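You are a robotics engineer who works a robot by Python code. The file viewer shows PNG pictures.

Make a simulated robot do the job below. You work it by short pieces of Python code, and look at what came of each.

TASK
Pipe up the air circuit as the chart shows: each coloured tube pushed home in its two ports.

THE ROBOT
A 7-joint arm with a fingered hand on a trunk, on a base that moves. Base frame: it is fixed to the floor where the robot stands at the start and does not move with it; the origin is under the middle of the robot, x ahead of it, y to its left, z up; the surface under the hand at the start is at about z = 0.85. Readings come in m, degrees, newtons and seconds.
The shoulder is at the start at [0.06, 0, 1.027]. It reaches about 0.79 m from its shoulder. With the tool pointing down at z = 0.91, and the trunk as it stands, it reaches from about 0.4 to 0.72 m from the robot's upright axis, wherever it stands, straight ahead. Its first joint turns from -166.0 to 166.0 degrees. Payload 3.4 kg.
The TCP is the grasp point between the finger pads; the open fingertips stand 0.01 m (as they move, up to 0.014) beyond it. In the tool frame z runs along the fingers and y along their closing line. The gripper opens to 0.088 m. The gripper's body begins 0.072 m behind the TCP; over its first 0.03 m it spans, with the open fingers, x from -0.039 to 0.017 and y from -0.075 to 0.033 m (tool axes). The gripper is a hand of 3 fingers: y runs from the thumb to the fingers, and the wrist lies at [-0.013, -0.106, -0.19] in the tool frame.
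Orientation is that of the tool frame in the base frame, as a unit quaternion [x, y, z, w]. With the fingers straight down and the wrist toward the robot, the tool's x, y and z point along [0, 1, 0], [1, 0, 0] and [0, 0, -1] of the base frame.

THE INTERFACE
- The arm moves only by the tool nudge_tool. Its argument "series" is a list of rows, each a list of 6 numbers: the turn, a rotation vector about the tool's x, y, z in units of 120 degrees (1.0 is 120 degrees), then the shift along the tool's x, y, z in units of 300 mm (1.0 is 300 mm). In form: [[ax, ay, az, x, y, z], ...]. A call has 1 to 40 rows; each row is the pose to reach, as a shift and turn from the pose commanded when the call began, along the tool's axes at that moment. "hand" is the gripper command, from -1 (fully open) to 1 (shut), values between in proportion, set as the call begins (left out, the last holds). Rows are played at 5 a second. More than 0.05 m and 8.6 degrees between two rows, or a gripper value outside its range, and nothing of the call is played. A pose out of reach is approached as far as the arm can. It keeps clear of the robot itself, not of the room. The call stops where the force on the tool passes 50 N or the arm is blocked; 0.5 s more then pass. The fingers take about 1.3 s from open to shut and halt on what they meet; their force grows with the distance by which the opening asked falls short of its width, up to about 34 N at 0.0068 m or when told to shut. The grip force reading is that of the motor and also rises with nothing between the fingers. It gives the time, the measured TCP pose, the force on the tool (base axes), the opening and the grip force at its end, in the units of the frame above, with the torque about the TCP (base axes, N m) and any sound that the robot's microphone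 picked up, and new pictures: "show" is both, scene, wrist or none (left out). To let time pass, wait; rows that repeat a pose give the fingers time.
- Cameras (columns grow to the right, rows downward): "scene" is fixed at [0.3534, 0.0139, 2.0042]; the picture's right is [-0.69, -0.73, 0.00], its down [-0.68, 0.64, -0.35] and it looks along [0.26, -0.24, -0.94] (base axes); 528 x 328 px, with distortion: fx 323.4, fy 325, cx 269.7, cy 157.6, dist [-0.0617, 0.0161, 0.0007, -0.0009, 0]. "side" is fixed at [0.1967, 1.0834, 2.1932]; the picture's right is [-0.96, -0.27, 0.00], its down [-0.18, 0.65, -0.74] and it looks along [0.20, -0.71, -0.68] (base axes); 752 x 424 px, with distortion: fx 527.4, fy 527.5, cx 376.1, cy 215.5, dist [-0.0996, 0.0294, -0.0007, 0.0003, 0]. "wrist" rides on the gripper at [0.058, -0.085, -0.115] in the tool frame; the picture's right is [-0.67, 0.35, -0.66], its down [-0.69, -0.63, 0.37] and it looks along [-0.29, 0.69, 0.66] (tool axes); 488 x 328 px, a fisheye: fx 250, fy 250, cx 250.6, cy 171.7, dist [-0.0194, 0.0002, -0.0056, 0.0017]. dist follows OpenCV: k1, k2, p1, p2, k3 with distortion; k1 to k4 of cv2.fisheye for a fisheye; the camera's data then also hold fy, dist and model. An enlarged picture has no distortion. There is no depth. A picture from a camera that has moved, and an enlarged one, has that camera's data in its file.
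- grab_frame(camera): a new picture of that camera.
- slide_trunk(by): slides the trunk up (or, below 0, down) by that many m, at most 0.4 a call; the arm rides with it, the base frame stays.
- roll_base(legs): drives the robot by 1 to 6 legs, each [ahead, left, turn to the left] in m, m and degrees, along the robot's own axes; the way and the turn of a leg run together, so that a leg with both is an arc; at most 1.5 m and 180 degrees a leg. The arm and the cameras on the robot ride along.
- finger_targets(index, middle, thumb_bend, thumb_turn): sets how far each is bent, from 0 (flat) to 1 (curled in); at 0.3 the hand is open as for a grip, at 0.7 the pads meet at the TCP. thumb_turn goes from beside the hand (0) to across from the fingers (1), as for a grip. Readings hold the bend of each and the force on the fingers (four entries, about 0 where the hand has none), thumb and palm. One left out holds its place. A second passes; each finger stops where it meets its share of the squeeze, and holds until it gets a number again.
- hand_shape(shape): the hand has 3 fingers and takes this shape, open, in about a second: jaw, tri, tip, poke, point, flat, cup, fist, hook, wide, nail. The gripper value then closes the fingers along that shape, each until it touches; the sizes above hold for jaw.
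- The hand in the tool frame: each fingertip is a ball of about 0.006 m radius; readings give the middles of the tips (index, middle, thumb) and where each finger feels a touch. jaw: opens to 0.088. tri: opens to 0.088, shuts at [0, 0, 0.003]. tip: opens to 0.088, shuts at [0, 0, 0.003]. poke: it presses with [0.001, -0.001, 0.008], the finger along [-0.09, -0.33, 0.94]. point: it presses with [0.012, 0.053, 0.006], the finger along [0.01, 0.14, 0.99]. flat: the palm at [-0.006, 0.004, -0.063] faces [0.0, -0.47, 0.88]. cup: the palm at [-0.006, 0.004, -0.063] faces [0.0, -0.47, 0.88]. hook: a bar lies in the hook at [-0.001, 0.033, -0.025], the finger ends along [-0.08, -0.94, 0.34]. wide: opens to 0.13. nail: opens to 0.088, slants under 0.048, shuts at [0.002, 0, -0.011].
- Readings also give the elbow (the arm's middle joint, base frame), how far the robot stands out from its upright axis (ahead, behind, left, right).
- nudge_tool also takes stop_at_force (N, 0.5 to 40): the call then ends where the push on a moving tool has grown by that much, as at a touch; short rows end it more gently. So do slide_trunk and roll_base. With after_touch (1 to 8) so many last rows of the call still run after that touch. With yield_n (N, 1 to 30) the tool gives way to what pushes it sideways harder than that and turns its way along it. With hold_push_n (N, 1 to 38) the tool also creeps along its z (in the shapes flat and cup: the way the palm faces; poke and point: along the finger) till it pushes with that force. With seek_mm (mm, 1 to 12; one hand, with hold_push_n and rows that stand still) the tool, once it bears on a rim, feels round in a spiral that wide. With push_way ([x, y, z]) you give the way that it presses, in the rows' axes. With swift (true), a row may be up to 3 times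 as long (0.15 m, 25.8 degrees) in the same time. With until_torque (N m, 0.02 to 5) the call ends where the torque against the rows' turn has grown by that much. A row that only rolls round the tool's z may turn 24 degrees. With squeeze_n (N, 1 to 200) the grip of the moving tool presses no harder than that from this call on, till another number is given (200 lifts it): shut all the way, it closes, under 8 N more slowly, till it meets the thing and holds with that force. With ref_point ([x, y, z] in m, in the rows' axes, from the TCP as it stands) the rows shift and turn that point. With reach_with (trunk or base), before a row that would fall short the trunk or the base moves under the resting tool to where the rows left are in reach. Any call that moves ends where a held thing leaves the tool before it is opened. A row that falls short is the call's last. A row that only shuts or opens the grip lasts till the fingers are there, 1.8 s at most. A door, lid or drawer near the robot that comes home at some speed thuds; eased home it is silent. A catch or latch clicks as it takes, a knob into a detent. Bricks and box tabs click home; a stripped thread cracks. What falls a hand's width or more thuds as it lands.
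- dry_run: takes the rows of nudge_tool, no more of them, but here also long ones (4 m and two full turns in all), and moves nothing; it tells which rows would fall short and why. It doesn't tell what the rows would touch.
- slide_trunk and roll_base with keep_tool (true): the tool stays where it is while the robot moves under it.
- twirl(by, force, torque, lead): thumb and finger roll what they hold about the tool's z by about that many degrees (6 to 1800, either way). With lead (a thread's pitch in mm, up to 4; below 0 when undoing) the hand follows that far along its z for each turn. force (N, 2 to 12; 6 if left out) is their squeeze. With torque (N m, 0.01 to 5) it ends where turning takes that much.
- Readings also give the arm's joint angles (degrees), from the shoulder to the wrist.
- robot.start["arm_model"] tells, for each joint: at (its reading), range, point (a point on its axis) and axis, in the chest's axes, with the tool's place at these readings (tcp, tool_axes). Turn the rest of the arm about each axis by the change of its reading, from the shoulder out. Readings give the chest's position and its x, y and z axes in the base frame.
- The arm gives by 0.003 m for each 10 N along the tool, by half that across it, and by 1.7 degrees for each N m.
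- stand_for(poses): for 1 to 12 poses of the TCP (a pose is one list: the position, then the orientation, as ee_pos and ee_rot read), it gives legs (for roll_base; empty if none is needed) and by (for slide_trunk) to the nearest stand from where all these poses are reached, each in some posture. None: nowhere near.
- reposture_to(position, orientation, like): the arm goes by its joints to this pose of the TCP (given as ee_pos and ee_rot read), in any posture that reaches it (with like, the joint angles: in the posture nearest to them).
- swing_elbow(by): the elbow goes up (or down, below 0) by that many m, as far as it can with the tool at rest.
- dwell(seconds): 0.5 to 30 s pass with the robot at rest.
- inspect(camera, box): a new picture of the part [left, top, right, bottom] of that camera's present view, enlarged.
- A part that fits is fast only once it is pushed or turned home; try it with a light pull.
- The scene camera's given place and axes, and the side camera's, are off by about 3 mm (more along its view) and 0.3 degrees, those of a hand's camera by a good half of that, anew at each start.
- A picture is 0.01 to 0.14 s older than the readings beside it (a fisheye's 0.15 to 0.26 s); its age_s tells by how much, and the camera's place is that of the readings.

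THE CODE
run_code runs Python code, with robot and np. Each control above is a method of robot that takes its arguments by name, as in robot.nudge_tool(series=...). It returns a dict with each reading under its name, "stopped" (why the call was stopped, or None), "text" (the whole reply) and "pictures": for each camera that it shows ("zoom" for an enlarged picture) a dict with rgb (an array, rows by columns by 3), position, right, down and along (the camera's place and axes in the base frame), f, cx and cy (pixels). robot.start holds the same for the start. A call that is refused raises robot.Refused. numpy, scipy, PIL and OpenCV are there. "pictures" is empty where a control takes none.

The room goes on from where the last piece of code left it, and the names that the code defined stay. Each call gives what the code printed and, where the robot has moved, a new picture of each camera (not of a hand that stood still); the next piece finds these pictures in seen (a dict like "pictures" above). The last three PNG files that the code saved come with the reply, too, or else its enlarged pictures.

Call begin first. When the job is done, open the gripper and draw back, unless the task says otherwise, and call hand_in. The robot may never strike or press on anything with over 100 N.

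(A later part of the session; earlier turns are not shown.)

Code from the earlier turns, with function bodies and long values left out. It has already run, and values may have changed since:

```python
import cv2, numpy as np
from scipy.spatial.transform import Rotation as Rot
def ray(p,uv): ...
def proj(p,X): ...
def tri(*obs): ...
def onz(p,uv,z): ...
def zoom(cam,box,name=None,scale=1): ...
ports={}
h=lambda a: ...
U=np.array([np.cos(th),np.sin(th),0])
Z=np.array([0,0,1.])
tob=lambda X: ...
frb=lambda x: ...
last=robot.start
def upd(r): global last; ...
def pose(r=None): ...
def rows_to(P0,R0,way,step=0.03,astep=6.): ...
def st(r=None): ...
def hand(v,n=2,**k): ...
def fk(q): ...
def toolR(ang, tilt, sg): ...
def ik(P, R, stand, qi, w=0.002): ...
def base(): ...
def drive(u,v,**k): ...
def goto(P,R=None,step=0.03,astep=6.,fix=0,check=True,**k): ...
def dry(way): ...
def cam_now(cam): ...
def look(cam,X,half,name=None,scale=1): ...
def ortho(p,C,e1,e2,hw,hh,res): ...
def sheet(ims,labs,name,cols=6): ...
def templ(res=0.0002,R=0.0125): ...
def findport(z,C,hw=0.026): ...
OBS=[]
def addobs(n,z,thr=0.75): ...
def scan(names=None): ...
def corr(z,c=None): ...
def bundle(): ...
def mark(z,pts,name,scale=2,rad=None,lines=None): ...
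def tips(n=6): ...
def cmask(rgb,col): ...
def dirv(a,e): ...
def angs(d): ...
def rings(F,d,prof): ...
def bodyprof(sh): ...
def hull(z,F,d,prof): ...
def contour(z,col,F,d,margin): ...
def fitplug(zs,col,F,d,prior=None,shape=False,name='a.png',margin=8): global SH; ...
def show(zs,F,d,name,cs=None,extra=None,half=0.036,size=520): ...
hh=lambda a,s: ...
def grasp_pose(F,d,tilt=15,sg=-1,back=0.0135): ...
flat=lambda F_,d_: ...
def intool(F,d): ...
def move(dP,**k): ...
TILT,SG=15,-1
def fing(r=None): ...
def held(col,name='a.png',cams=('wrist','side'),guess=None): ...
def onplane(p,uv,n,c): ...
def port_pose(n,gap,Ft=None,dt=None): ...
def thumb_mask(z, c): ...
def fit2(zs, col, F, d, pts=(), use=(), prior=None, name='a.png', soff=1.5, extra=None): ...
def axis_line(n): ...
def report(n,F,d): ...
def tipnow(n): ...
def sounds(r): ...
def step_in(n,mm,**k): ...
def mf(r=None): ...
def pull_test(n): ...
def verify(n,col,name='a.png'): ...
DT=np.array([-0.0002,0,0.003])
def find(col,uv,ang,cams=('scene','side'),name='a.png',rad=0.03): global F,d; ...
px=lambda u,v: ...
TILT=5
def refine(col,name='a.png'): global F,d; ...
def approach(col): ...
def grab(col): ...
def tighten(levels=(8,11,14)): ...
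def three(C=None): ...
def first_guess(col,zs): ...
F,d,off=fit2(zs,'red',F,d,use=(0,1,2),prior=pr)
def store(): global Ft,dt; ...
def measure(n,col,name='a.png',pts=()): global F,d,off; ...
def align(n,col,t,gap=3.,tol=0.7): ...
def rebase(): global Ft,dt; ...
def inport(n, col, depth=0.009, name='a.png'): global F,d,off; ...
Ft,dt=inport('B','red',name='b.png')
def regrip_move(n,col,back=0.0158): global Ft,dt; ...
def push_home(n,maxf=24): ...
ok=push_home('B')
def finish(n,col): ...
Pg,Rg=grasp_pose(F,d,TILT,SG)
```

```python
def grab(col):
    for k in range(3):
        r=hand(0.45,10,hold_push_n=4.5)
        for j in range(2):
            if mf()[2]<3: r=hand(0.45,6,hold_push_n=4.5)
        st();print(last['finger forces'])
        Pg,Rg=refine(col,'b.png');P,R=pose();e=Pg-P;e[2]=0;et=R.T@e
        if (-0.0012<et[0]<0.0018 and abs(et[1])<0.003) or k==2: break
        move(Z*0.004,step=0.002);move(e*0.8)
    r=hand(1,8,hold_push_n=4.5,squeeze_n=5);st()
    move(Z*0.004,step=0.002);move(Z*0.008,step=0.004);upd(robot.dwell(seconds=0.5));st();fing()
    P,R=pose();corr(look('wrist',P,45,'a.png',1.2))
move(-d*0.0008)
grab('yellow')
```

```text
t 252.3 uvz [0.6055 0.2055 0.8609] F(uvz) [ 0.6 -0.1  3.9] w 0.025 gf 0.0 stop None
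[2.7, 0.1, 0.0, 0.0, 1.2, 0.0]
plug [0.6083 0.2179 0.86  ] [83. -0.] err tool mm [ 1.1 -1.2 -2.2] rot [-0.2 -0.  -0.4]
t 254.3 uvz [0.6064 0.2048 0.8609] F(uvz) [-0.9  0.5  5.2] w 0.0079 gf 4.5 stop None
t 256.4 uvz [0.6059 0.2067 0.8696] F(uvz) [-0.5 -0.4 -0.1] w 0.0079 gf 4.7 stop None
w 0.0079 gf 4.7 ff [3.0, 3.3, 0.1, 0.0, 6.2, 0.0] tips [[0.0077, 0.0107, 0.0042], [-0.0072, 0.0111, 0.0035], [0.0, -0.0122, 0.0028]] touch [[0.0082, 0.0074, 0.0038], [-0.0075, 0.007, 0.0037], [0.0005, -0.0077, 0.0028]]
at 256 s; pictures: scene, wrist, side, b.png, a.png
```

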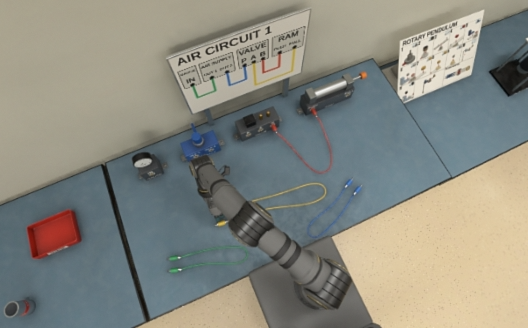

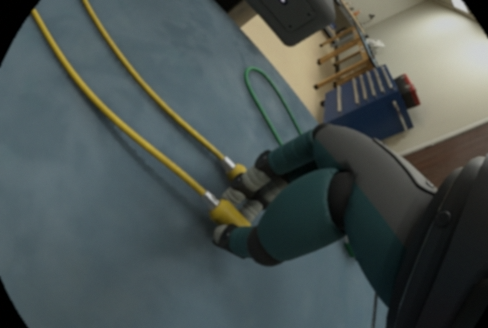

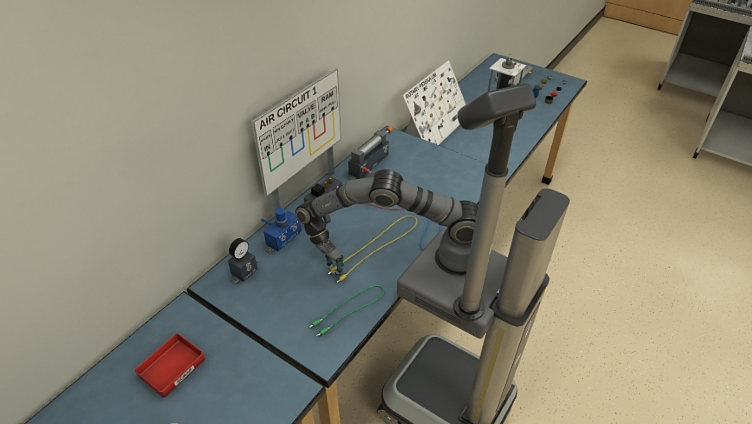

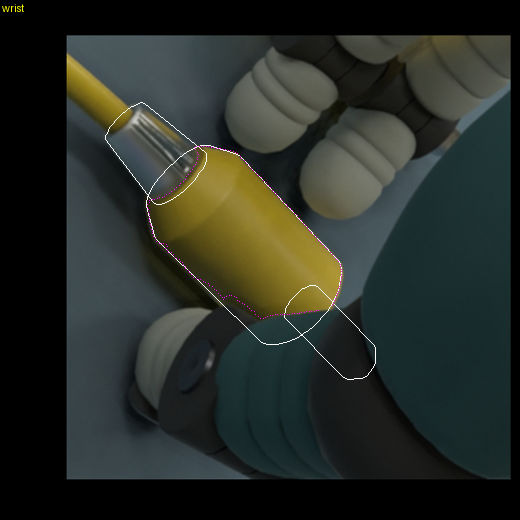

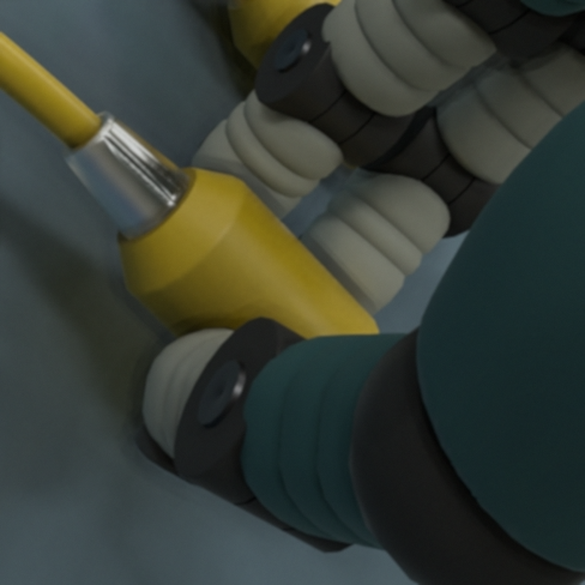

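```python
tighten()
move(Z*0.04,step=0.01)
goto(frb([0.68,0.08,0.99]),toolR(35,TILT,SG),step=0.015,astep=4)
goto(frb([0.73,-0.06,1.01]),toolR(5,TILT,SG),step=0.015,astep=4);st();fing()
drive(0.22,-0.2,keep_tool=True)
goto(frb([0.74,-0.25,1.01]),toolR(-15,TILT,SG),step=0.015,astep=4);st();fing()
```

```text
w 0.0081 gf 13.6 ff [7.3, 6.9, 0.0, 0.1, 14.3, 0.0] tips [[0.0078, 0.0103, 0.0034], [-0.0077, 0.0106, 0.003], [0.0002, -0.0113, 0.0028]] touch [[0.0064, 0.007, 0.0028], [-0.0079, 0.0063, 0.003], [-0.0002, -0.0078, 0.0035]]
t 265.6 uvz [ 0.7299 -0.0616  1.0103] F(uvz) [ 0.6 -0.3 -0.5] w 0.0074 gf 14.0 stop None
w 0.0074 gf 14.0 ff [7.6, 7.0, 0.0, 0.0, 14.7, 0.0] tips [[0.0071, 0.011, 0.0039], [-0.0081, 0.0113, 0.0038], [0.0002, -0.0113, 0.0028]] touch [[0.0067, 0.007, 0.004], [-0.0079, 0.0071, 0.003], [-0.0009, -0.007, 0.003]]
base [ 0.2202 -0.1976 -0.21  ] None
t 273.3 uvz [ 0.7402 -0.2522  1.0082] F(uvz) [-0.2  0.  -1.2] w 0.0062 gf 13.8 stop None
w 0.0062 gf 13.8 ff [7.4, 7.4, 0.0, 0.0, 14.7, 0.0] tips [[0.0071, 0.011, 0.0039], [-0.0069, 0.0106, 0.0039], [0.0004, -0.0119, 0.004]] touch [[0.0069, 0.0073, 0.0041], [-0.0075, 0.0069, 0.0041], [-0.0005, -0.0084, 0.0021]]
at 273 s; pictures: scene, wrist, side
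```

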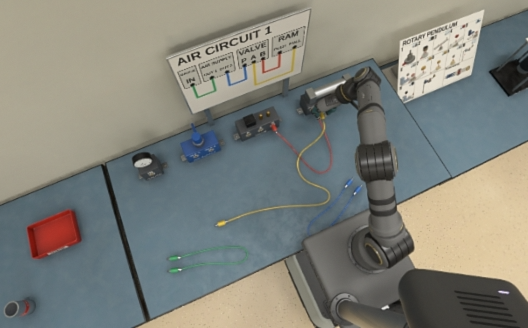

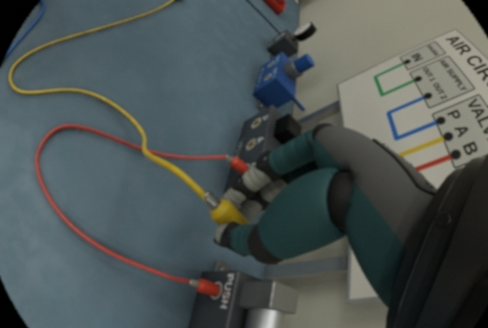

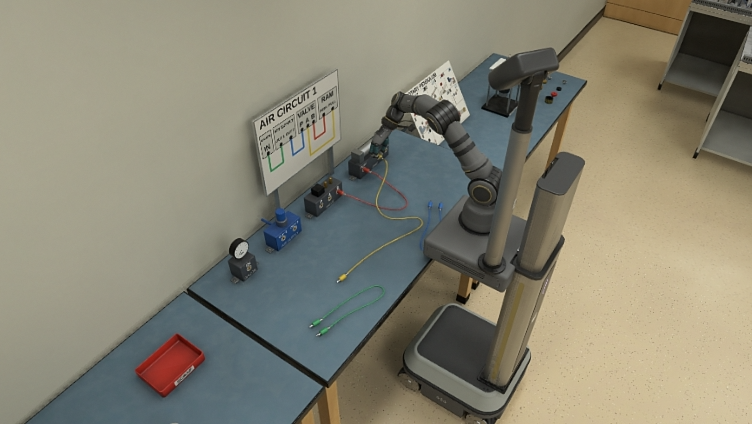

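```python
drive(0.248,-0.268,keep_tool=True);print(last['stands out'])
goto(frb([0.71,-0.40,0.98]),toolR(0,TILT,SG),step=0.015,astep=4)
goto(frb([0.71,-0.43,0.905]),toolR(30,TILT,SG),step=0.012,astep=4);upd(robot.dwell(seconds=0.7));st();fing();print(last['joint angles'])
def broadside(col):
    global F,d,off
    zs=three();F,d,pr=first_guess(col,zs)
    F,d,off=fit2(zs,col,F,d,use=(0,1,2),prior=pr,name='b.png');store()
broadside('yellow')
print(dry([port_pose('PULL',0.04,Ft,dt),port_pose('PULL',-0.022,Ft,dt)]))
```

```text
base [ 0.2479 -0.2694 -0.41  ] None
[0.527, 0.28, 0.275, 0.27]
t 281.3 uvz [ 0.7113 -0.4293  0.9062] F(uvz) [-0.2  0.  -0.2] w 0.0066 gf 14.5 stop None
w 0.0066 gf 14.5 ff [7.2, 7.3, 0.0, 0.0, 14.6, 0.0] tips [[0.0085, 0.0113, 0.004], [-0.0069, 0.0106, 0.0039], [0.0004, -0.0119, 0.004]] touch [[0.0087, 0.0069, 0.0037], [-0.0073, 0.0072, 0.0038], [0.0, -0.0084, 0.0024]]
[10.7, 61.1, -32.4, 65.3, -134.7, -97.1, 11.5]
F [ 0.7211 -0.4245  0.904 ] ang [29.8 -1.9] off [-0.   0.1  0.8] tool [-0.0106 -0.0009  0.0039] [-0.993  -0.0023  0.1183]
every row is in reach
fingertips at the last pose, as now bent (base frame): [[0.628, -0.671, 0.889], [0.643, -0.676, 0.891], [0.63, -0.695, 0.891]]
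at 281 s; pictures: scene, wrist, side, b.png
```

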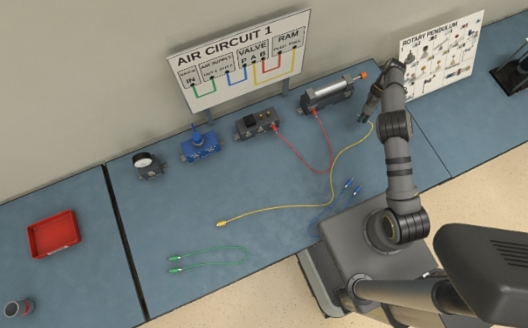

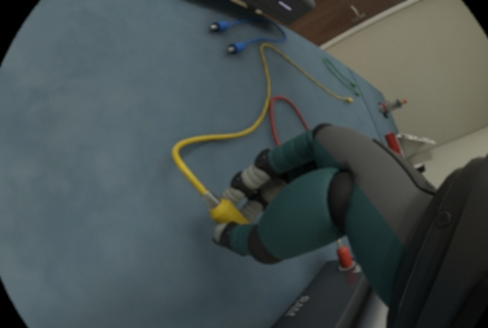

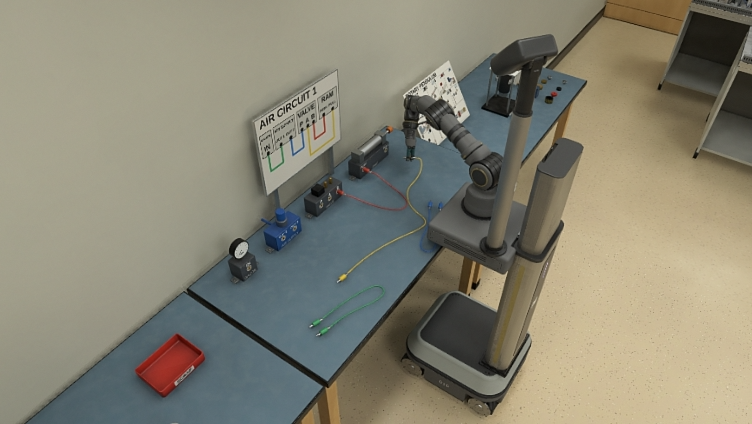

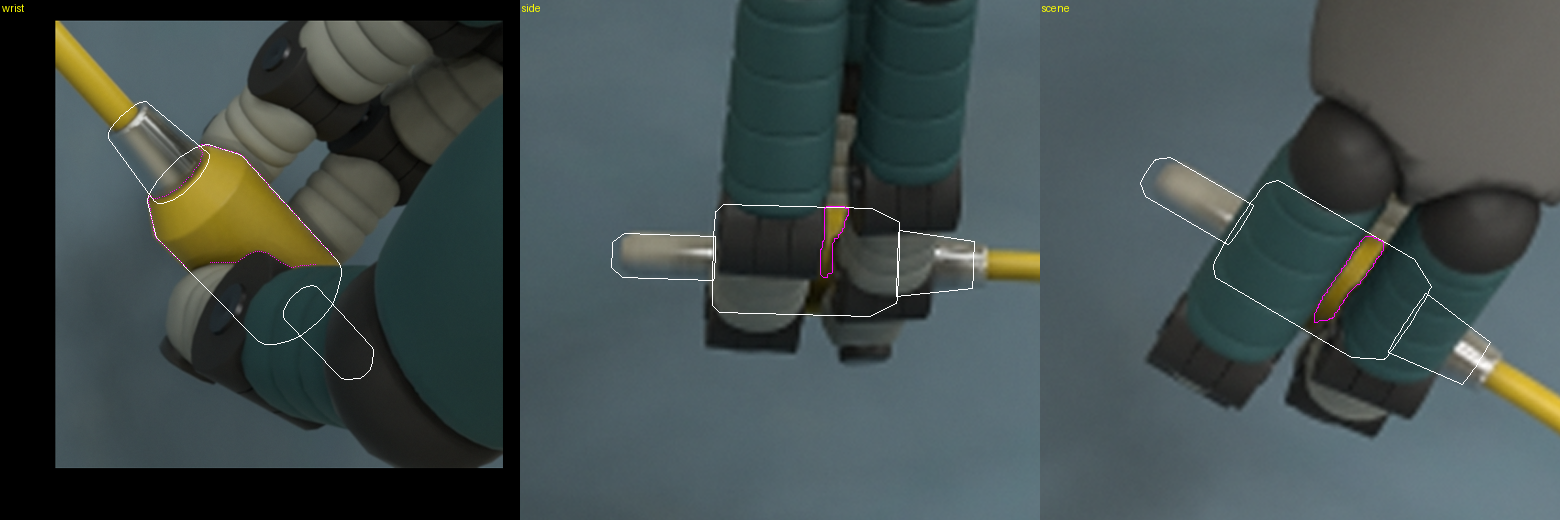

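```python
_show=show
def show(zs,F,d,name,cs=None,extra=None,half=0.036,size=520):
    global LASTSHOW
    LASTSHOW=[]
    for z in zs:
        k=z['f']/np.linalg.norm(F-z['position']);c=proj(z,F-d*0.009);s=size/(2*half*k);LASTSHOW.append((s,c,size))
    _show(zs,F,d,name,cs,extra,half,size)
def click(x,y):
    i=int(x//520);s,c,size=LASTSHOW[i];return i,c+(np.array([x-520*i,y])-size/2)/s
def cp(s,x,y):
    i,uv=click(x,y);return (i,s,uv)
def broadside(col):
    global F,d,off,ZS,PR
    ZS=three();F,d,PR=first_guess(col,ZS)
    F,d,off=fit2(ZS,col,F,d,use=(0,1,2),prior=PR,name='b.png');store()
def reclick(col,pts,use=(0,1,2)):
    global F,d,off
    F,d,off=fit2(ZS,col,F,d,[cp(*p) for p in pts],use=use,prior=PR,name='b.png');store()
ZS=three();PR=first_guess('yellow',ZS)[2];show(ZS,F,d,'b.png')
reclick('yellow',[(14,620,249),(-35.5,987,264),(14,1158,175),(-35.5,1491,368),(-35.5,127,119)],use=(0,))
```

```text
F [ 0.7198 -0.4254  0.9047] ang [29.5 -2. ] off [-1.3 -0.4  1.1] tool [-0.0104 -0.0012  0.0035] [-0.9929 -0.009   0.1186]
at 281 s; pictures: b.png
```

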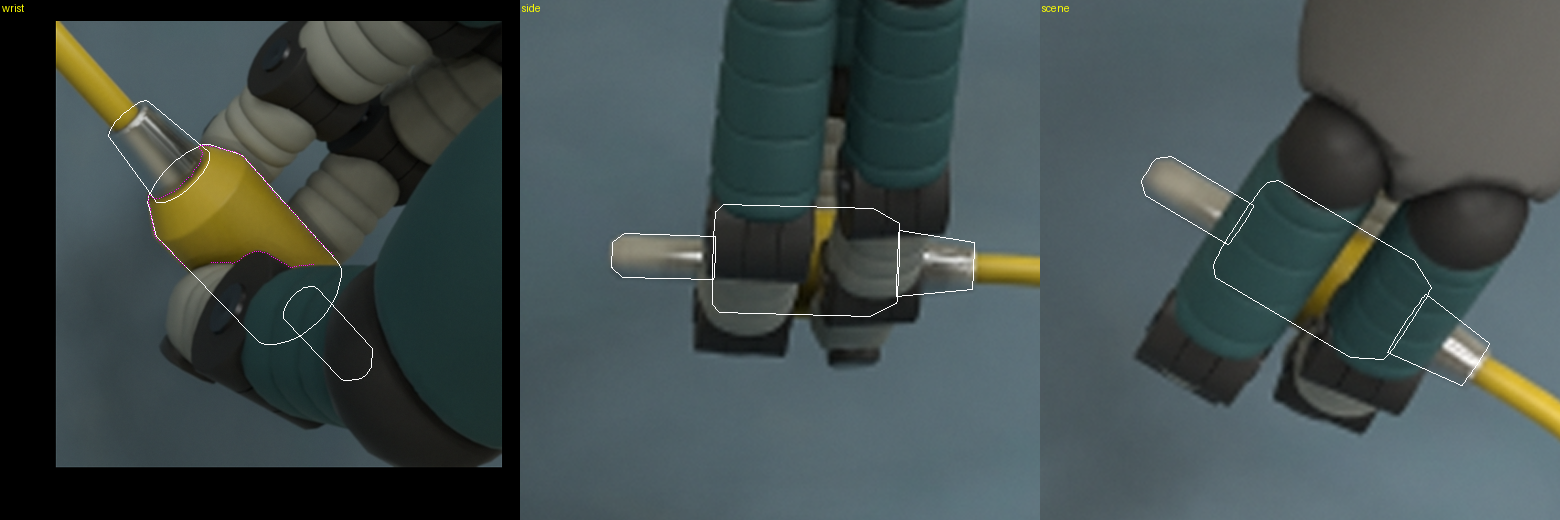

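```python
def goport(n,col):
    Pp,Rp=port_pose(n,0.008,Ft,dt)
    goto(Pp-U*0.035,Rp,step=0.012,astep=4)
    goto(Pp,Rp,step=0.006,stop_at_force=4)
    t,zs=measure(n,col);st();fing();print(last['joint angles']);return t,zs
t,zs=goport('PULL','yellow')
```

```text
!! goto: stopped None err 0.0048 0.3 [13.7, 62.5, -31.5, 64.6, -119.4, -86.6, 32.3]
F [ 0.8068 -0.4321  0.8945] ang [-0.1 -0.5] off [ 0.6 -0.6  1.2] tool [-0.0106 -0.0015  0.0034] [-0.9923 -0.0112  0.1231]
pin tip vs port (u,v,z mm) [-7.4  2.2  0.6] ang [-0.1 -0.5]
t 286.4 uvz [ 0.7952 -0.4302  0.8954] F(uvz) [0.1 0.3 0.1] w 0.0066 gf 14.8 stop None
w 0.0066 gf 14.8 ff [7.2, 7.4, 0.1, 0.0, 14.6, 0.0] tips [[0.0085, 0.0113, 0.004], [-0.0069, 0.0106, 0.0039], [0.0011, -0.0118, 0.0034]] touch [[0.0091, 0.0073, 0.0045], [-0.0079, 0.0066, 0.0039], [0.0005, -0.0067, 0.0027]]
[15.8, 70.0, -30.2, 48.6, -118.0, -89.9, 40.6]
at 286 s; pictures: scene, wrist, side, a.png
```

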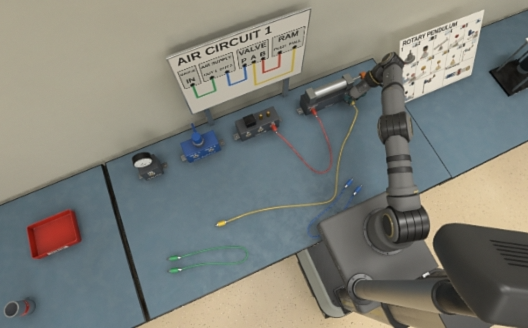

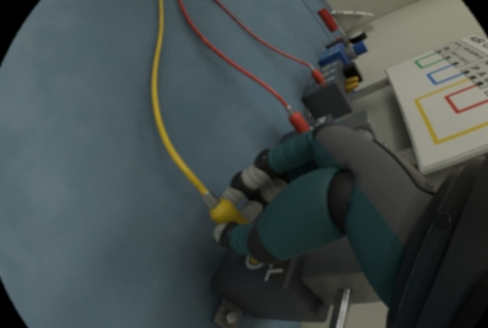

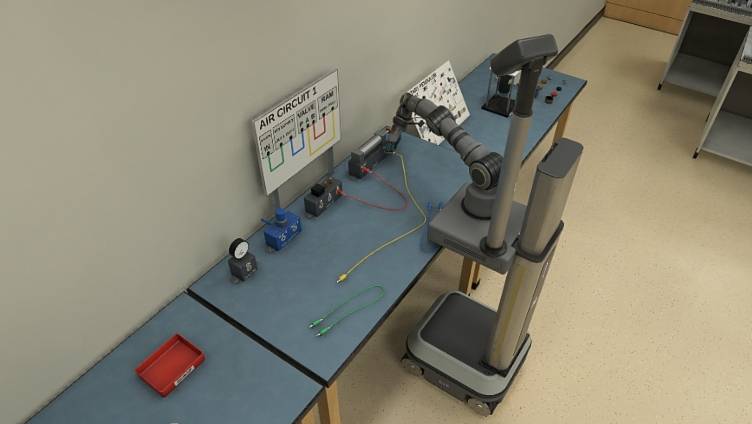

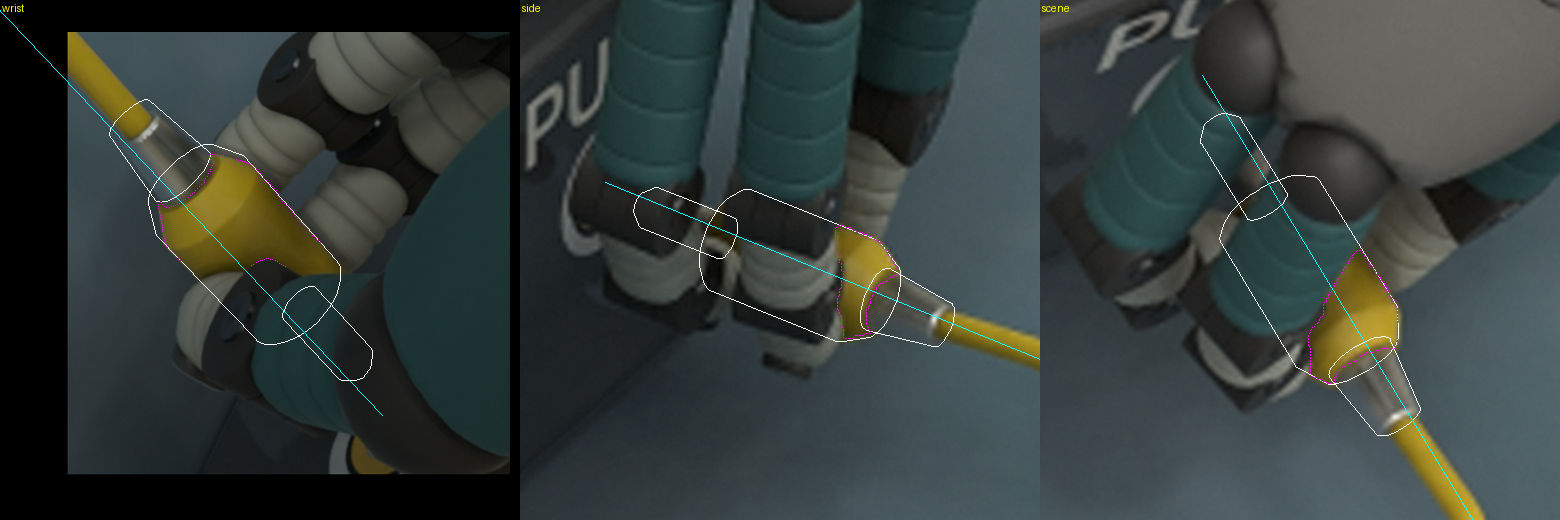

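```python
def camtool(z,P,R): return R.T@(z['position']-P),R.T@np.stack([z['right'],z['down'],z['along']],1)
print(camtool(robot.start['pictures']['wrist'],*pose(robot.start))[0])
L=[camtool(z,*z['pose'])[0] for n,z,uv in OBS];print(np.median(L,0),np.std(L,0))
for i in range(3):
    z=look('wrist',pose()[0],45);print(camtool(z,*pose())[0]);upd(robot.dwell(seconds=0.5));print(last['ee_pos'],last['ee_rot'])
r=robot.inspect(camera='wrist',box=[200,170,290,260]);print(r.keys())
```

```text
[ 0.0572 -0.0852 -0.1154]
[ 0.0587 -0.0848 -0.115 ] [0.0006 0.0014 0.0012]
[ 0.0578 -0.0865 -0.1136]
[0.6073, -0.6699, 0.8954] [0.164, 0.985, -0.008, 0.057]
[ 0.0579 -0.0865 -0.1137]
[0.6073, -0.6698, 0.8954] [0.164, 0.985, -0.008, 0.057]
[ 0.0579 -0.0865 -0.1137]
[0.6073, -0.6698, 0.8954] [0.164, 0.985, -0.008, 0.057]
dict_keys(['stopped', 'text', '5.11 times; it has an f, cx and cy of its own', 'pictures'])
at 288 s; pictures: scene, wrist, side, 473_zoom.png, 475_zoom.png, 477_zoom.png
```

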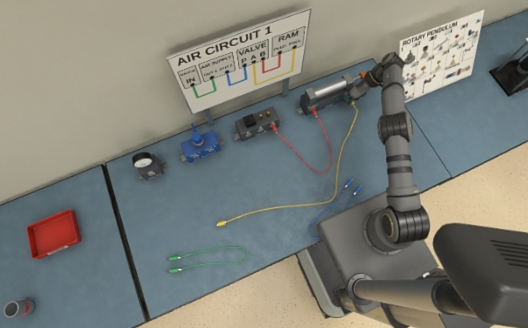

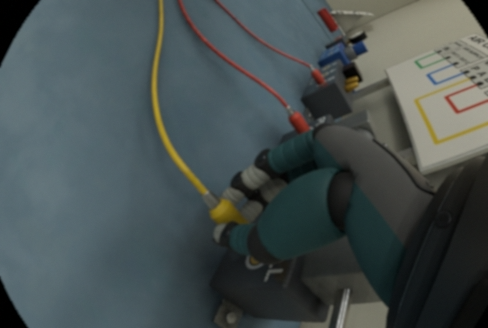

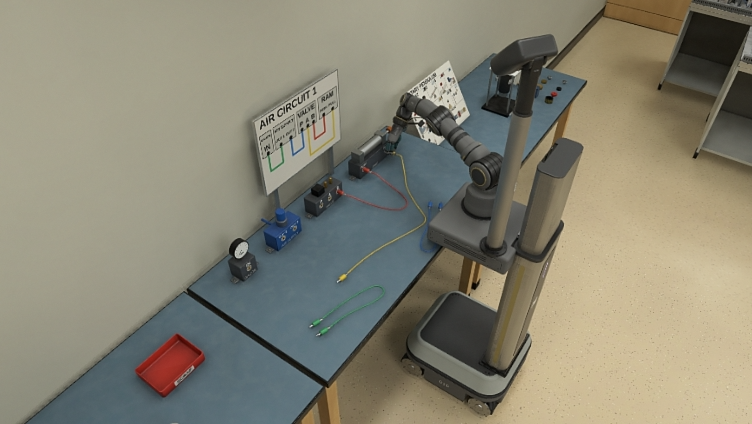

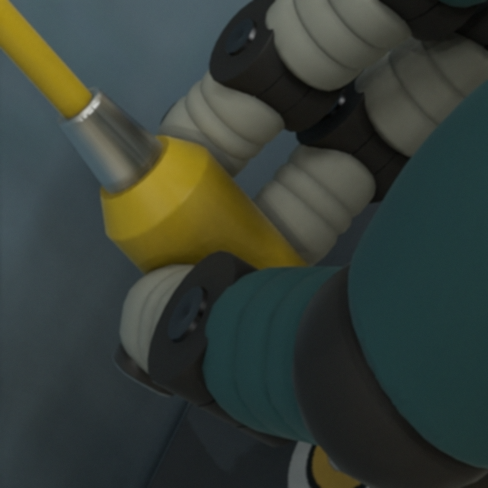

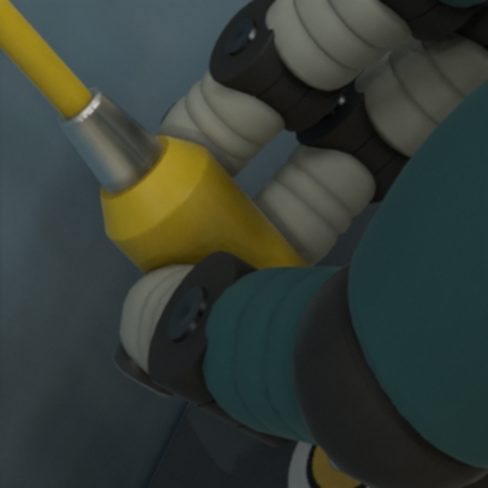

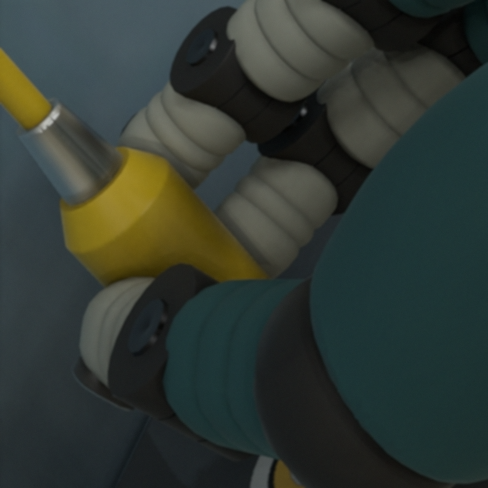

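```python
CT=np.mean([camtool(z,*z['pose'])[0] for n,z,uv in OBS],0);CR=Rot.from_matrix([camtool(z,*z['pose'])[1] for n,z,uv in OBS]).mean().as_matrix();print(CT)
_look=look
def look(cam,X,half,name=None,scale=1):
    z=_look(cam,X,half,name,scale)
    if z is not None and cam=='wrist':
        P,R=z['pose'];z['position']=P+R@CT;z['right'],z['down'],z['along']=(R@CR).T
    return z
import io,contextlib
def wrist_inhand(col,zs,keepdir=True):
    # pose in the hand from the wrist picture and the fingertips alone
    F0,d0,pr0=first_guess(col,zs);P,R=pose()
    pr=(lambda F_,d_:np.r_[pr0(F_,d_)[:3],(R.T@d_-dt)*57/0.8]) if keepdir else pr0
    with contextlib.redirect_stdout(io.StringIO()):
        F1,d1,_=fit2(zs[:1],col,F0,R@dt if keepdir else d0,use=(0,),prior=pr,name=None,soff=0.01)
    return intool(F1,d1)
zs=three();Ft,dt=wrist_inhand('yellow',zs);print(Ft,dt)
t,zs=measure('PULL','yellow')
t=align('PULL','yellow',t)
```

```text
[ 0.0586 -0.0849 -0.1149]
[-0.0119  0.0005  0.0034] [-0.9926 -0.0116  0.1211]
F [ 0.8069 -0.4319  0.8948] ang [-0.2 -0.6] off [-0.3 -2.   1. ] tool [-0.0117  0.0001  0.003 ] [-0.992  -0.0117  0.1258]
pin tip vs port (u,v,z mm) [-7.3  2.3  0.9] ang [-0.2 -0.6]
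F [ 0.8095 -0.4343  0.8939] ang [-0.2 -0.6] off [-0.9 -1.6  0.7] tool [-0.0117  0.0002  0.003 ] [-0.992  -0.0118  0.1257]
pin tip vs port (u,v,z mm) [-4.8  0.  -0. ] ang [-0.2 -0.6]
at 290 s; pictures: scene, wrist, side, a.png
```

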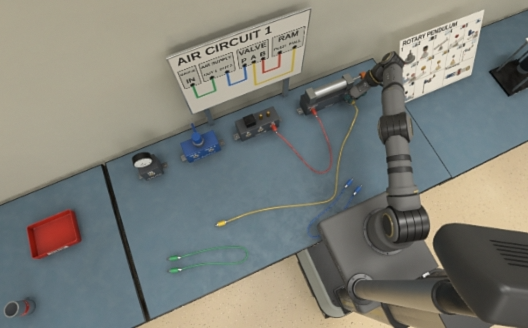

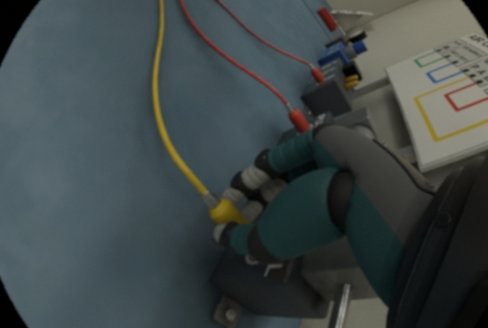

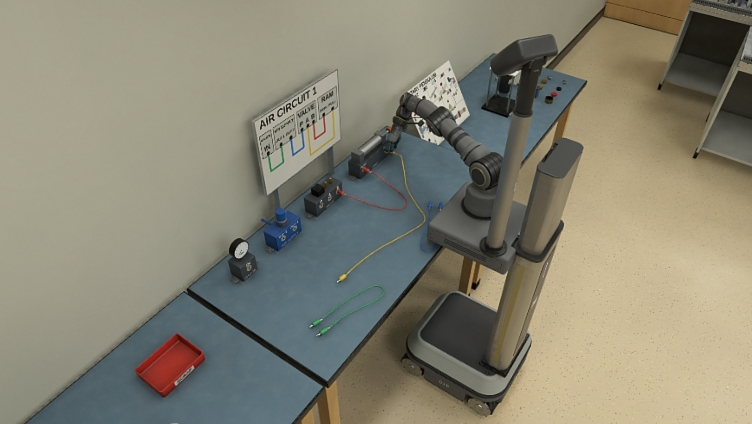

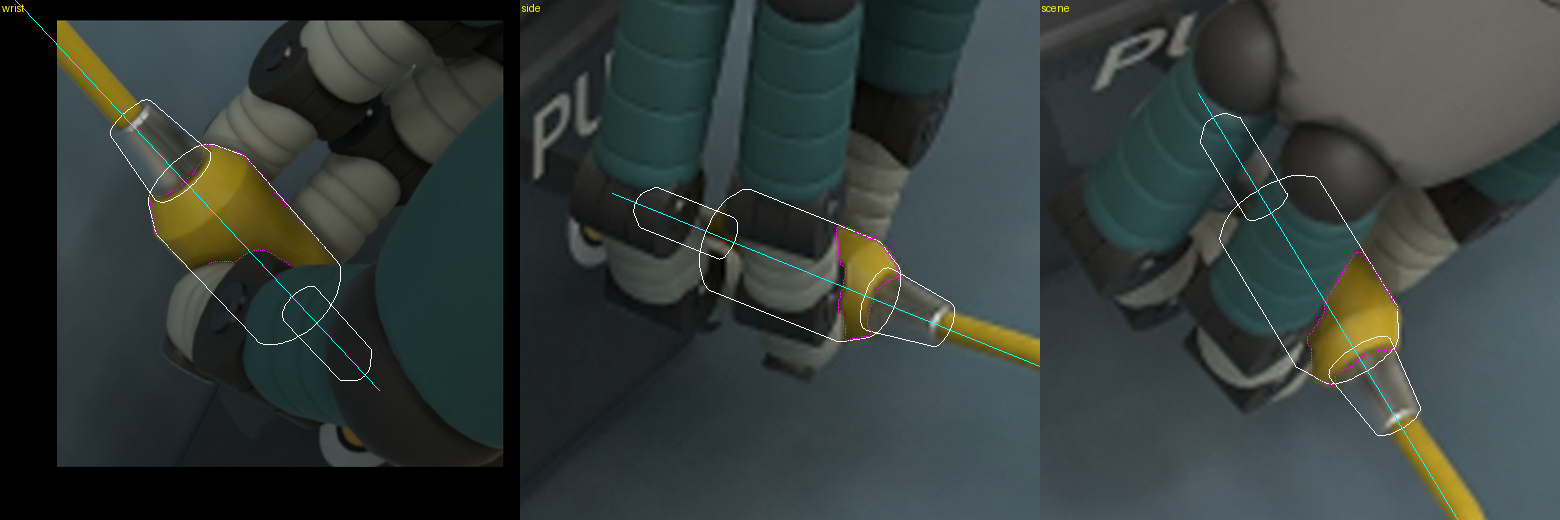

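```python
def slide_in(n,col):
    global Ft
    Fs=Ft.copy();rebase()
    for i in range(9):
        r=step_in(n,2.5 if tipnow(n)[0]<5 else 1.8,stop_at_force=6)
        if r['stopped'] or mf()[0]<-7.5 or tipnow(n)[0]>10.3 or (tipnow(n)[0]<3 and mf()[0]<-3.5): break
    Ft=Fs;t,zs=measure(n,col);fing();return t
t=slide_in('PULL','yellow')
```

```text
[-2.5 -0.9  1.1] F [ 0.4  0.1 -0.1] w 0.0066 gf 14.0 ff [ 7.3  7.4 14.6] None
[-2.1 -0.6 -0.3] F [-0.1  0.5  0.1] w 0.0074 gf 14.0 ff [ 7.4  7.7 15.1] None
[ 1.9 -0.4  1.2] F [-0.4  0.  -0.6] w 0.0074 gf 14.2 ff [ 7.2  7.6 14.9] None
[ 4.  -1.7  0.6] F [-2.2  0.1 -0.1] w 0.0069 gf 14.2 ff [ 7.2  6.9 14.5] None
[ 5.1 -0.1  0.7] F [-4.6 -0.1  0. ] w 0.0069 gf 14.5 ff [ 7.3  6.7 14.4] None
[ 6.6 -0.3  0.6] F [-3.9 -0.2 -0.2] w 0.0068 gf 13.6 ff [ 7.1  6.9 14.8] None
[ 7.4 -0.8 -0.1] F [-5.1 -0.7 -0.5] w 0.0068 gf 14.1 ff [ 7.1  6.9 14.9] None
[ 9.7 -1.3 -0.1] F [-8.7 -0.7 -0.1] w 0.0068 gf 13.6 ff [ 7.1  6.7 14.9] None
F [ 0.8233 -0.4341  0.8937] ang [-0.3 -0.6] off [-0.5 -0.6  1. ] tool [-0.0105  0.0005  0.0033] [-0.9923 -0.0139  0.1233]
pin tip vs port (u,v,z mm) [ 9.1  0.1 -0.2] ang [-0.3 -0.6]
w 0.0068 gf 13.9 ff [6.9, 6.2, 0.0, 0.1, 14.9, 0.0] tips [[0.0097, 0.011, 0.0045], [-0.0065, 0.0099, 0.0044], [0.0011, -0.0118, 0.0034]] touch [[0.0097, 0.0072, 0.0039], [-0.0069, 0.0073, 0.0045], [0.0019, -0.0078, 0.0029]]
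at 300 s; pictures: scene, wrist, side, a.png
```

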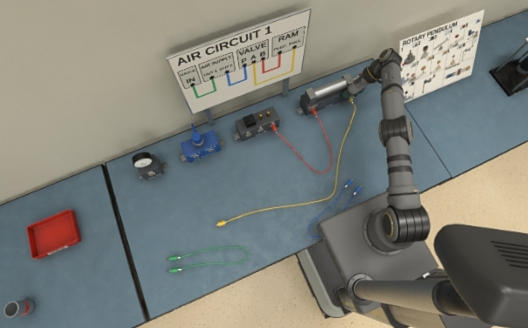

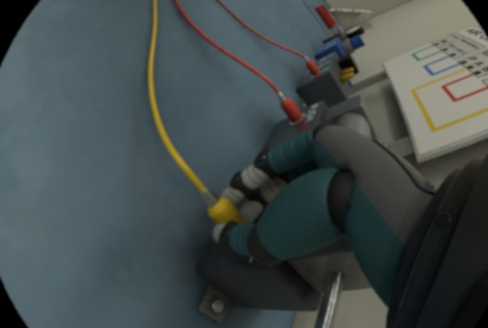

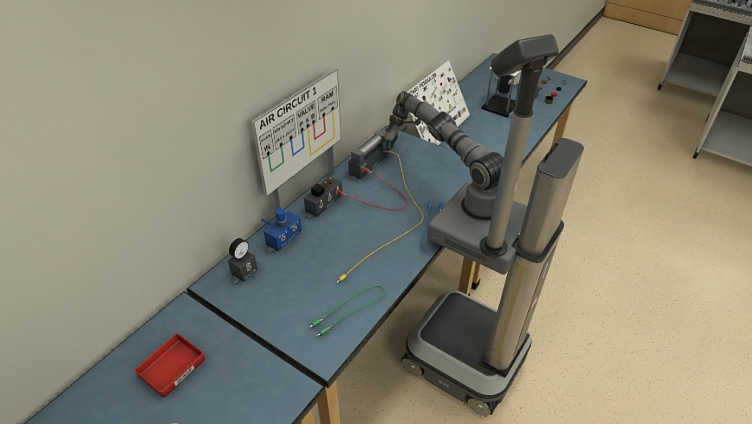

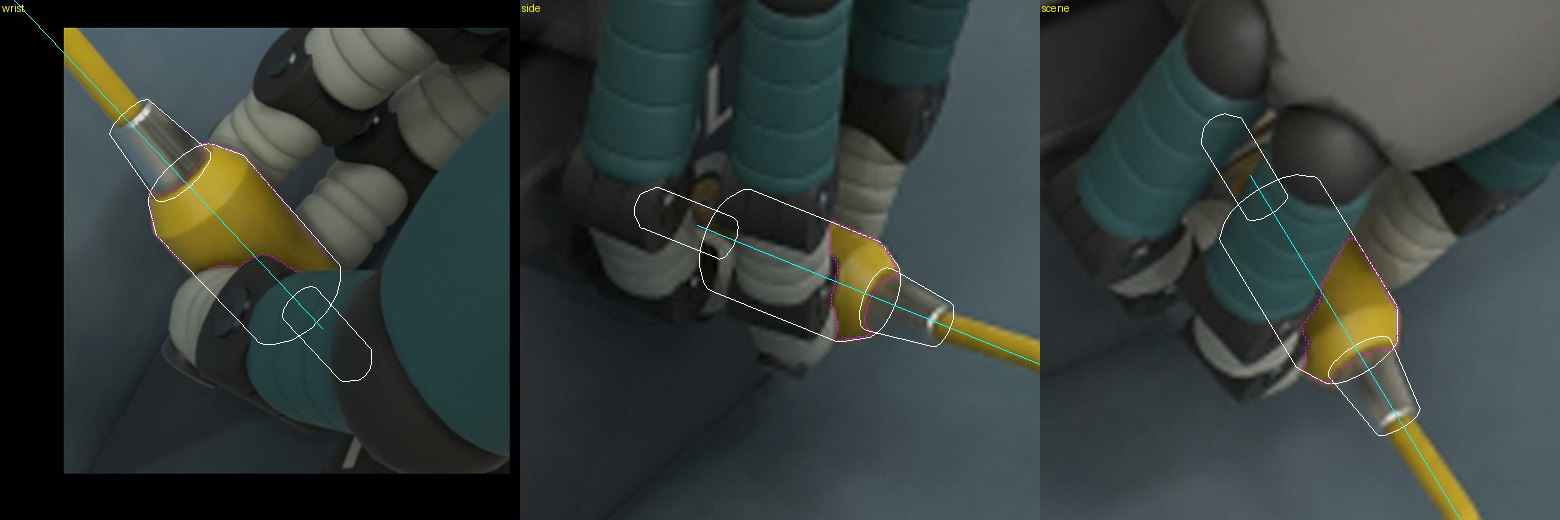

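```python
def regrip_push(n,col):
    global Ft,dt
    rebase()
    for i in range(5):
        if mf()[0]>-2.5: break
        step_in(n,-1.8)
    hand(0.45,3);upd(robot.dwell(seconds=0.5))
    Ft,dt=inport(n,col,name='b.png')
    for i in range(3):
        P,R=pose();want=DT+[0,-0.001,-0.0012]+dt*0.0156;e=R@(Ft-want)
        print('  regrip err',tob(e)*1000)
        if np.linalg.norm(e)<0.0012:break
        move(e*0.85,step=0.003,stop_at_force=3);upd(robot.dwell(seconds=0.5))
        Ft,dt=inport(n,col,tob(F-ports[n])[0]+0.014,name='b.png')
    if tob(F-ports[n])[0]<-0.008 or np.abs(tob(F-ports[n])[1:]).max()>0.002: print('plug not where expected');return False
    hand(1,6,squeeze_n=5);tighten((10,15));rebase()
    ok=push_home(n);print('snap',ok);fing();verify(n,col);return ok
ok=regrip_push('PULL','yellow')
```

```text
[ 9.  -0.3 -0.1] F [-5.7 -0.3  0. ] w 0.0063 gf 13.9 ff [ 6.9  7.6 14.6] None
[ 8.4 -0.3  0.6] F [-2.  -1.1 -0.7] w 0.0063 gf 14.1 ff [ 6.7  7.2 14.8] None
F [ 0.8231 -0.435   0.8945] ang [-1.5 -0.6] off [-0.2  0.3 -0. ] tool [-0.0104 -0.0012  0.0026] [-0.9915 -0.034   0.1257]
pin tip vs port (u,v,z mm) [ 8.9 -1.1  0.6] ang [-1.5 -0.6]
  regrip err [-5.358   0.2555  0.5235]
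F [ 0.8229 -0.4347  0.8948] ang [-1.  -0.9] off [-0.6 -0.3  0.4] tool [-0.0146 -0.0019  0.0034] [-0.991  -0.0279  0.1308]
pin tip vs port (u,v,z mm) [ 8.7 -0.6  0.8] ang [-1.  -0.9]
  regrip err [-1.0817 -0.479   0.2665]
F [ 0.823  -0.4348  0.8946] ang [-0.8 -1.1] off [-0.3 -0.1  0.7] tool [-0.0158 -0.0015  0.0041] [-0.9907 -0.0252  0.134 ]
pin tip vs port (u,v,z mm) [ 8.8 -0.7  0.6] ang [-0.8 -1.1]
  regrip err [ 0.136  -0.1157 -0.2394]
w 0.009 gf 15.0 ff [5.6, 6.8, 0.0, 0.0, 13.5, 0.1] tips [[0.0068, 0.0102, 0.0027], [-0.0085, 0.0089, 0.0031], [-0.0002, -0.0111, 0.0025]] touch [[0.0059, 0.0067, 0.0039], [-0.0073, 0.0059, 0.004], [-0.0005, -0.0073, 0.0042]]
[ 9.3 -0.7  0.9] F [-5.2 -0.3  1.2] w 0.0089 gf 14.7 ff [ 6.4  6.4 13.1] None
[ 9.8 -1.9  1.1] F [-7.9 -0.1  2.3] w 0.009 gf 14.9 ff [ 7.2  6.6 14.1] None
[11.5 -1.6  1. ] F [-10.9   0.    2.7] w 0.009 gf 14.9 ff [ 7.2  7.2 14.2] None
[14.1 -2.3  1.3] F [-12.8  -0.    3. ] w 0.0089 gf 15.4 ff [ 6.4  7.  13.2] None
[14.7 -1.3  2.5] F [-12.3  -0.3   3.4] w 0.0086 gf 14.5 ff [ 5.7  5.9 12.9] None
[18.5 -3.4  2.6] F [-10.3  -1.9   6.3] w 0.0093 gf 5.5 ff [1.5 2.4 7.5] None
[19.  -3.6  2.3] F [-7.  -2.3  7.8] w 0.0095 gf 4.7 ff [1.8 2.8 8.3] None
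snap False
w 0.0095 gf 4.7 ff [1.8, 2.8, 0.0, 0.1, 8.3, 0.0] tips [[0.0076, 0.0088, 0.0029], [-0.0073, 0.0088, 0.0034], [0.0014, -0.0099, 0.0021]] touch [[0.0076, 0.0058, 0.0061], [-0.007, 0.0052, 0.0046], [0.0005, -0.0072, 0.0049]]
at 319 s; pictures: scene, wrist, side, b.png, a.png
```

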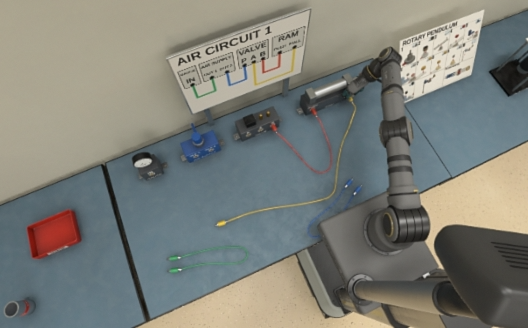

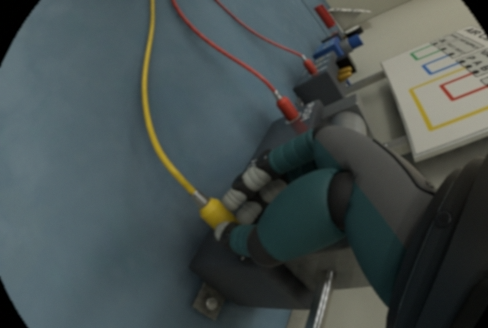

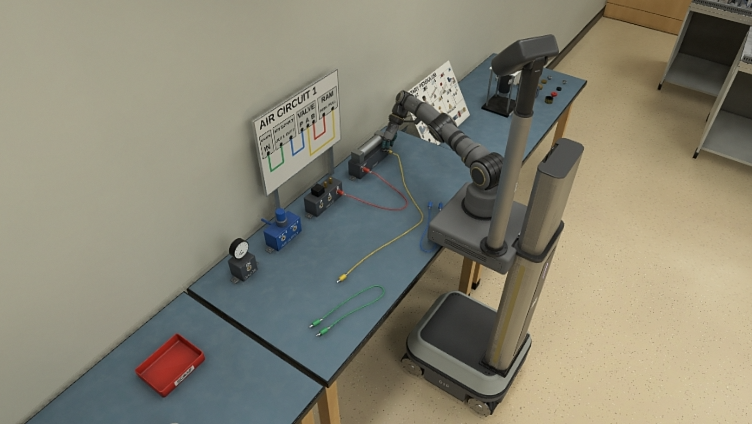

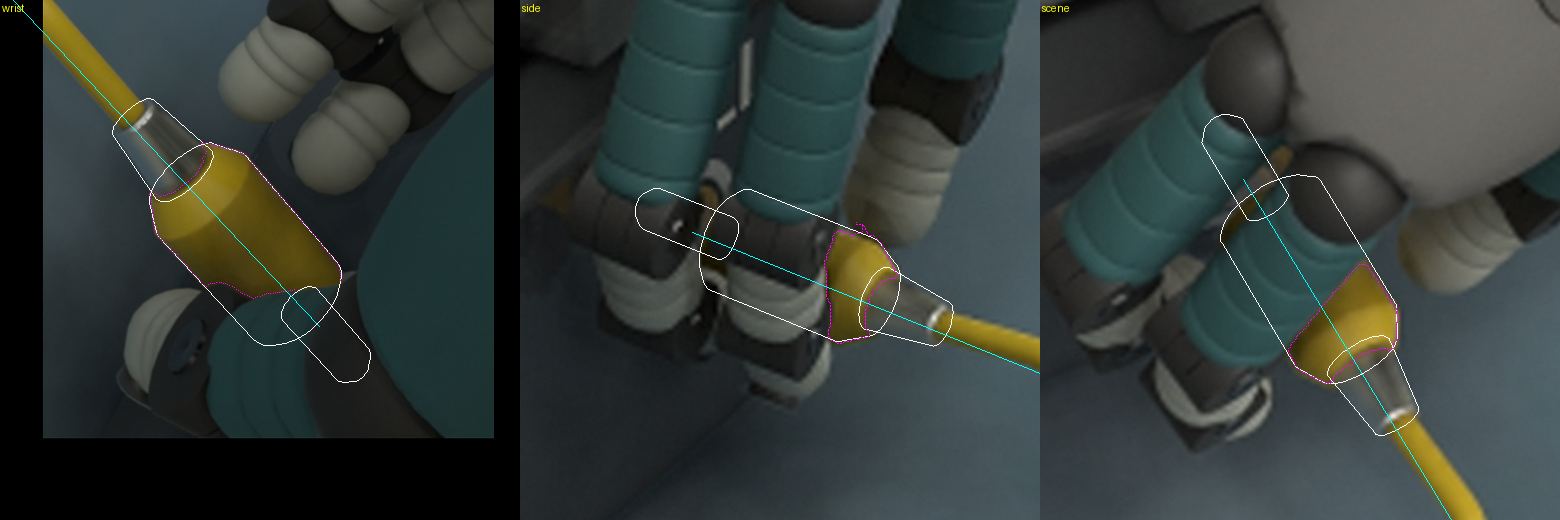

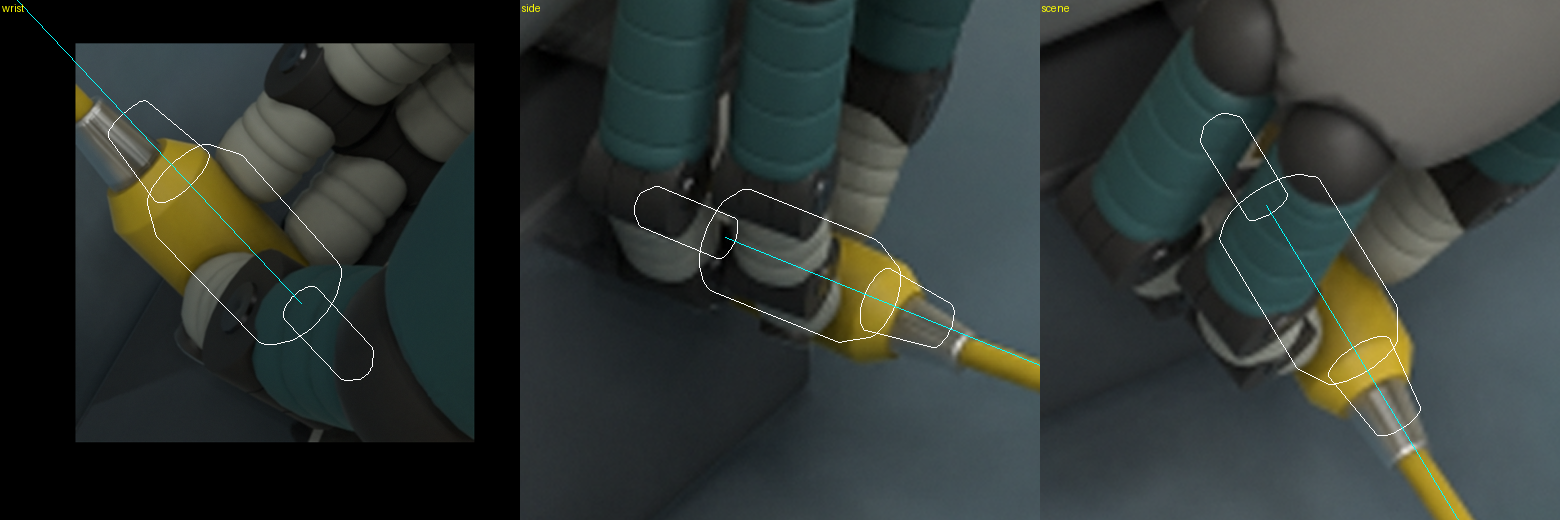

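```python
move(frb([-0.0025,0,0.001]),step=0.002)
hand(0.45,3);upd(robot.dwell(seconds=0.5));st()
def regrip(n,col,zoff=-0.003,back=0.0156):
    global Ft,dt
    Ft,dt=inport(n,col,name='b.png')
    for i in range(4):
        P,R=pose();want=DT+[0,-0.001,zoff]+dt*back;e=R@(Ft-want)
        print('  regrip err',tob(e)*1000)
        if np.linalg.norm(e)<0.0012:break
        move(e*0.85,step=0.003,stop_at_force=3);upd(robot.dwell(seconds=0.5))
        Ft,dt=inport(n,col,tob(F-ports[n])[0]+0.014,name='b.png')
    if tob(F-ports[n])[0]<-0.008 or np.abs(tob(F-ports[n])[1:]).max()>0.002: print('plug not where expected');return False
    hand(1,6,squeeze_n=5);fing();tighten((10,15,19));st();rebase();return True
regrip('PULL','yellow')
zs=verify('PULL','yellow')
```

```text
t 323.0 uvz [ 0.8152 -0.4347  0.8977] F(uvz) [-0.9  0.5 -0.5] w 0.0258 gf 0.1 stop None
F [ 0.8245 -0.4349  0.8922] ang [0.3 1. ] off [ 0.2  1.5 -0. ] tool [-0.0084 -0.0017  0.0064] [-0.9953 -0.0031  0.0971]
pin tip vs port (u,v,z mm) [10.3 -0.5 -1.2] ang [0.3 1. ]
  regrip err [-6.6975 -0.6949 -5.73  ]
F [ 0.8243 -0.4346  0.8931] ang [0.5 1.5] off [-0.7  1.  -0.4] tool [-0.0142 -0.0016 -0.0004] [-0.996  -0.0001  0.0889]
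pin tip vs port (u,v,z mm) [10.1 -0.2 -0.3] ang [0.5 1.5]
  regrip err [-1.7622 -0.6644  1.5862]
F [ 0.8241 -0.4343  0.8934] ang [0.6 1.3] off [-0.3  0.2 -0.1] tool [-0.0152 -0.0014  0.0003] [-0.9957  0.0017  0.0931]
pin tip vs port (u,v,z mm) [ 9.9  0.1 -0.1] ang [0.6 1.3]
  regrip err [-0.6865 -0.3931  1.1243]
F [ 0.8239 -0.4342  0.8932] ang [0.7 0.9] off [0.5 0.2 0.7] tool [-0.0148 -0.0016  0.0016] [-0.995   0.0033  0.0998]
pin tip vs port (u,v,z mm) [ 9.7  0.3 -0.3] ang [0.7 0.9]
  regrip err [-0.9007 -0.6826 -0.1971]
w 0.0135 gf 5.5 ff [1.9, 1.8, 0.0, 0.0, 3.5, 0.0] tips [[0.0073, 0.0108, 0.0027], [-0.0069, 0.0104, 0.003], [0.0001, -0.0122, 0.0025]] touch [[0.0076, 0.0058, 0.0028], [-0.0073, 0.0063, 0.0045], [-0.0002, -0.0088, 0.002]]
w 0.0084 gf 19.2 ff [8.9, 7.9, 0.0, 0.0, 16.9, 0.1] tips [[0.0064, 0.0089, 0.0029], [-0.0066, 0.0083, 0.0038], [-0.0005, -0.0122, 0.0022]] touch [[0.0069, 0.0065, 0.0035], [-0.0077, 0.0055, 0.0042], [0.0004, -0.008, 0.0033]]
t 331.2 uvz [ 0.8104 -0.4342  0.8919] F(uvz) [-0.5  0.   1.2] w 0.0084 gf 19.2 stop None
at 331 s; pictures: scene, wrist, side, b.png, a.png
```

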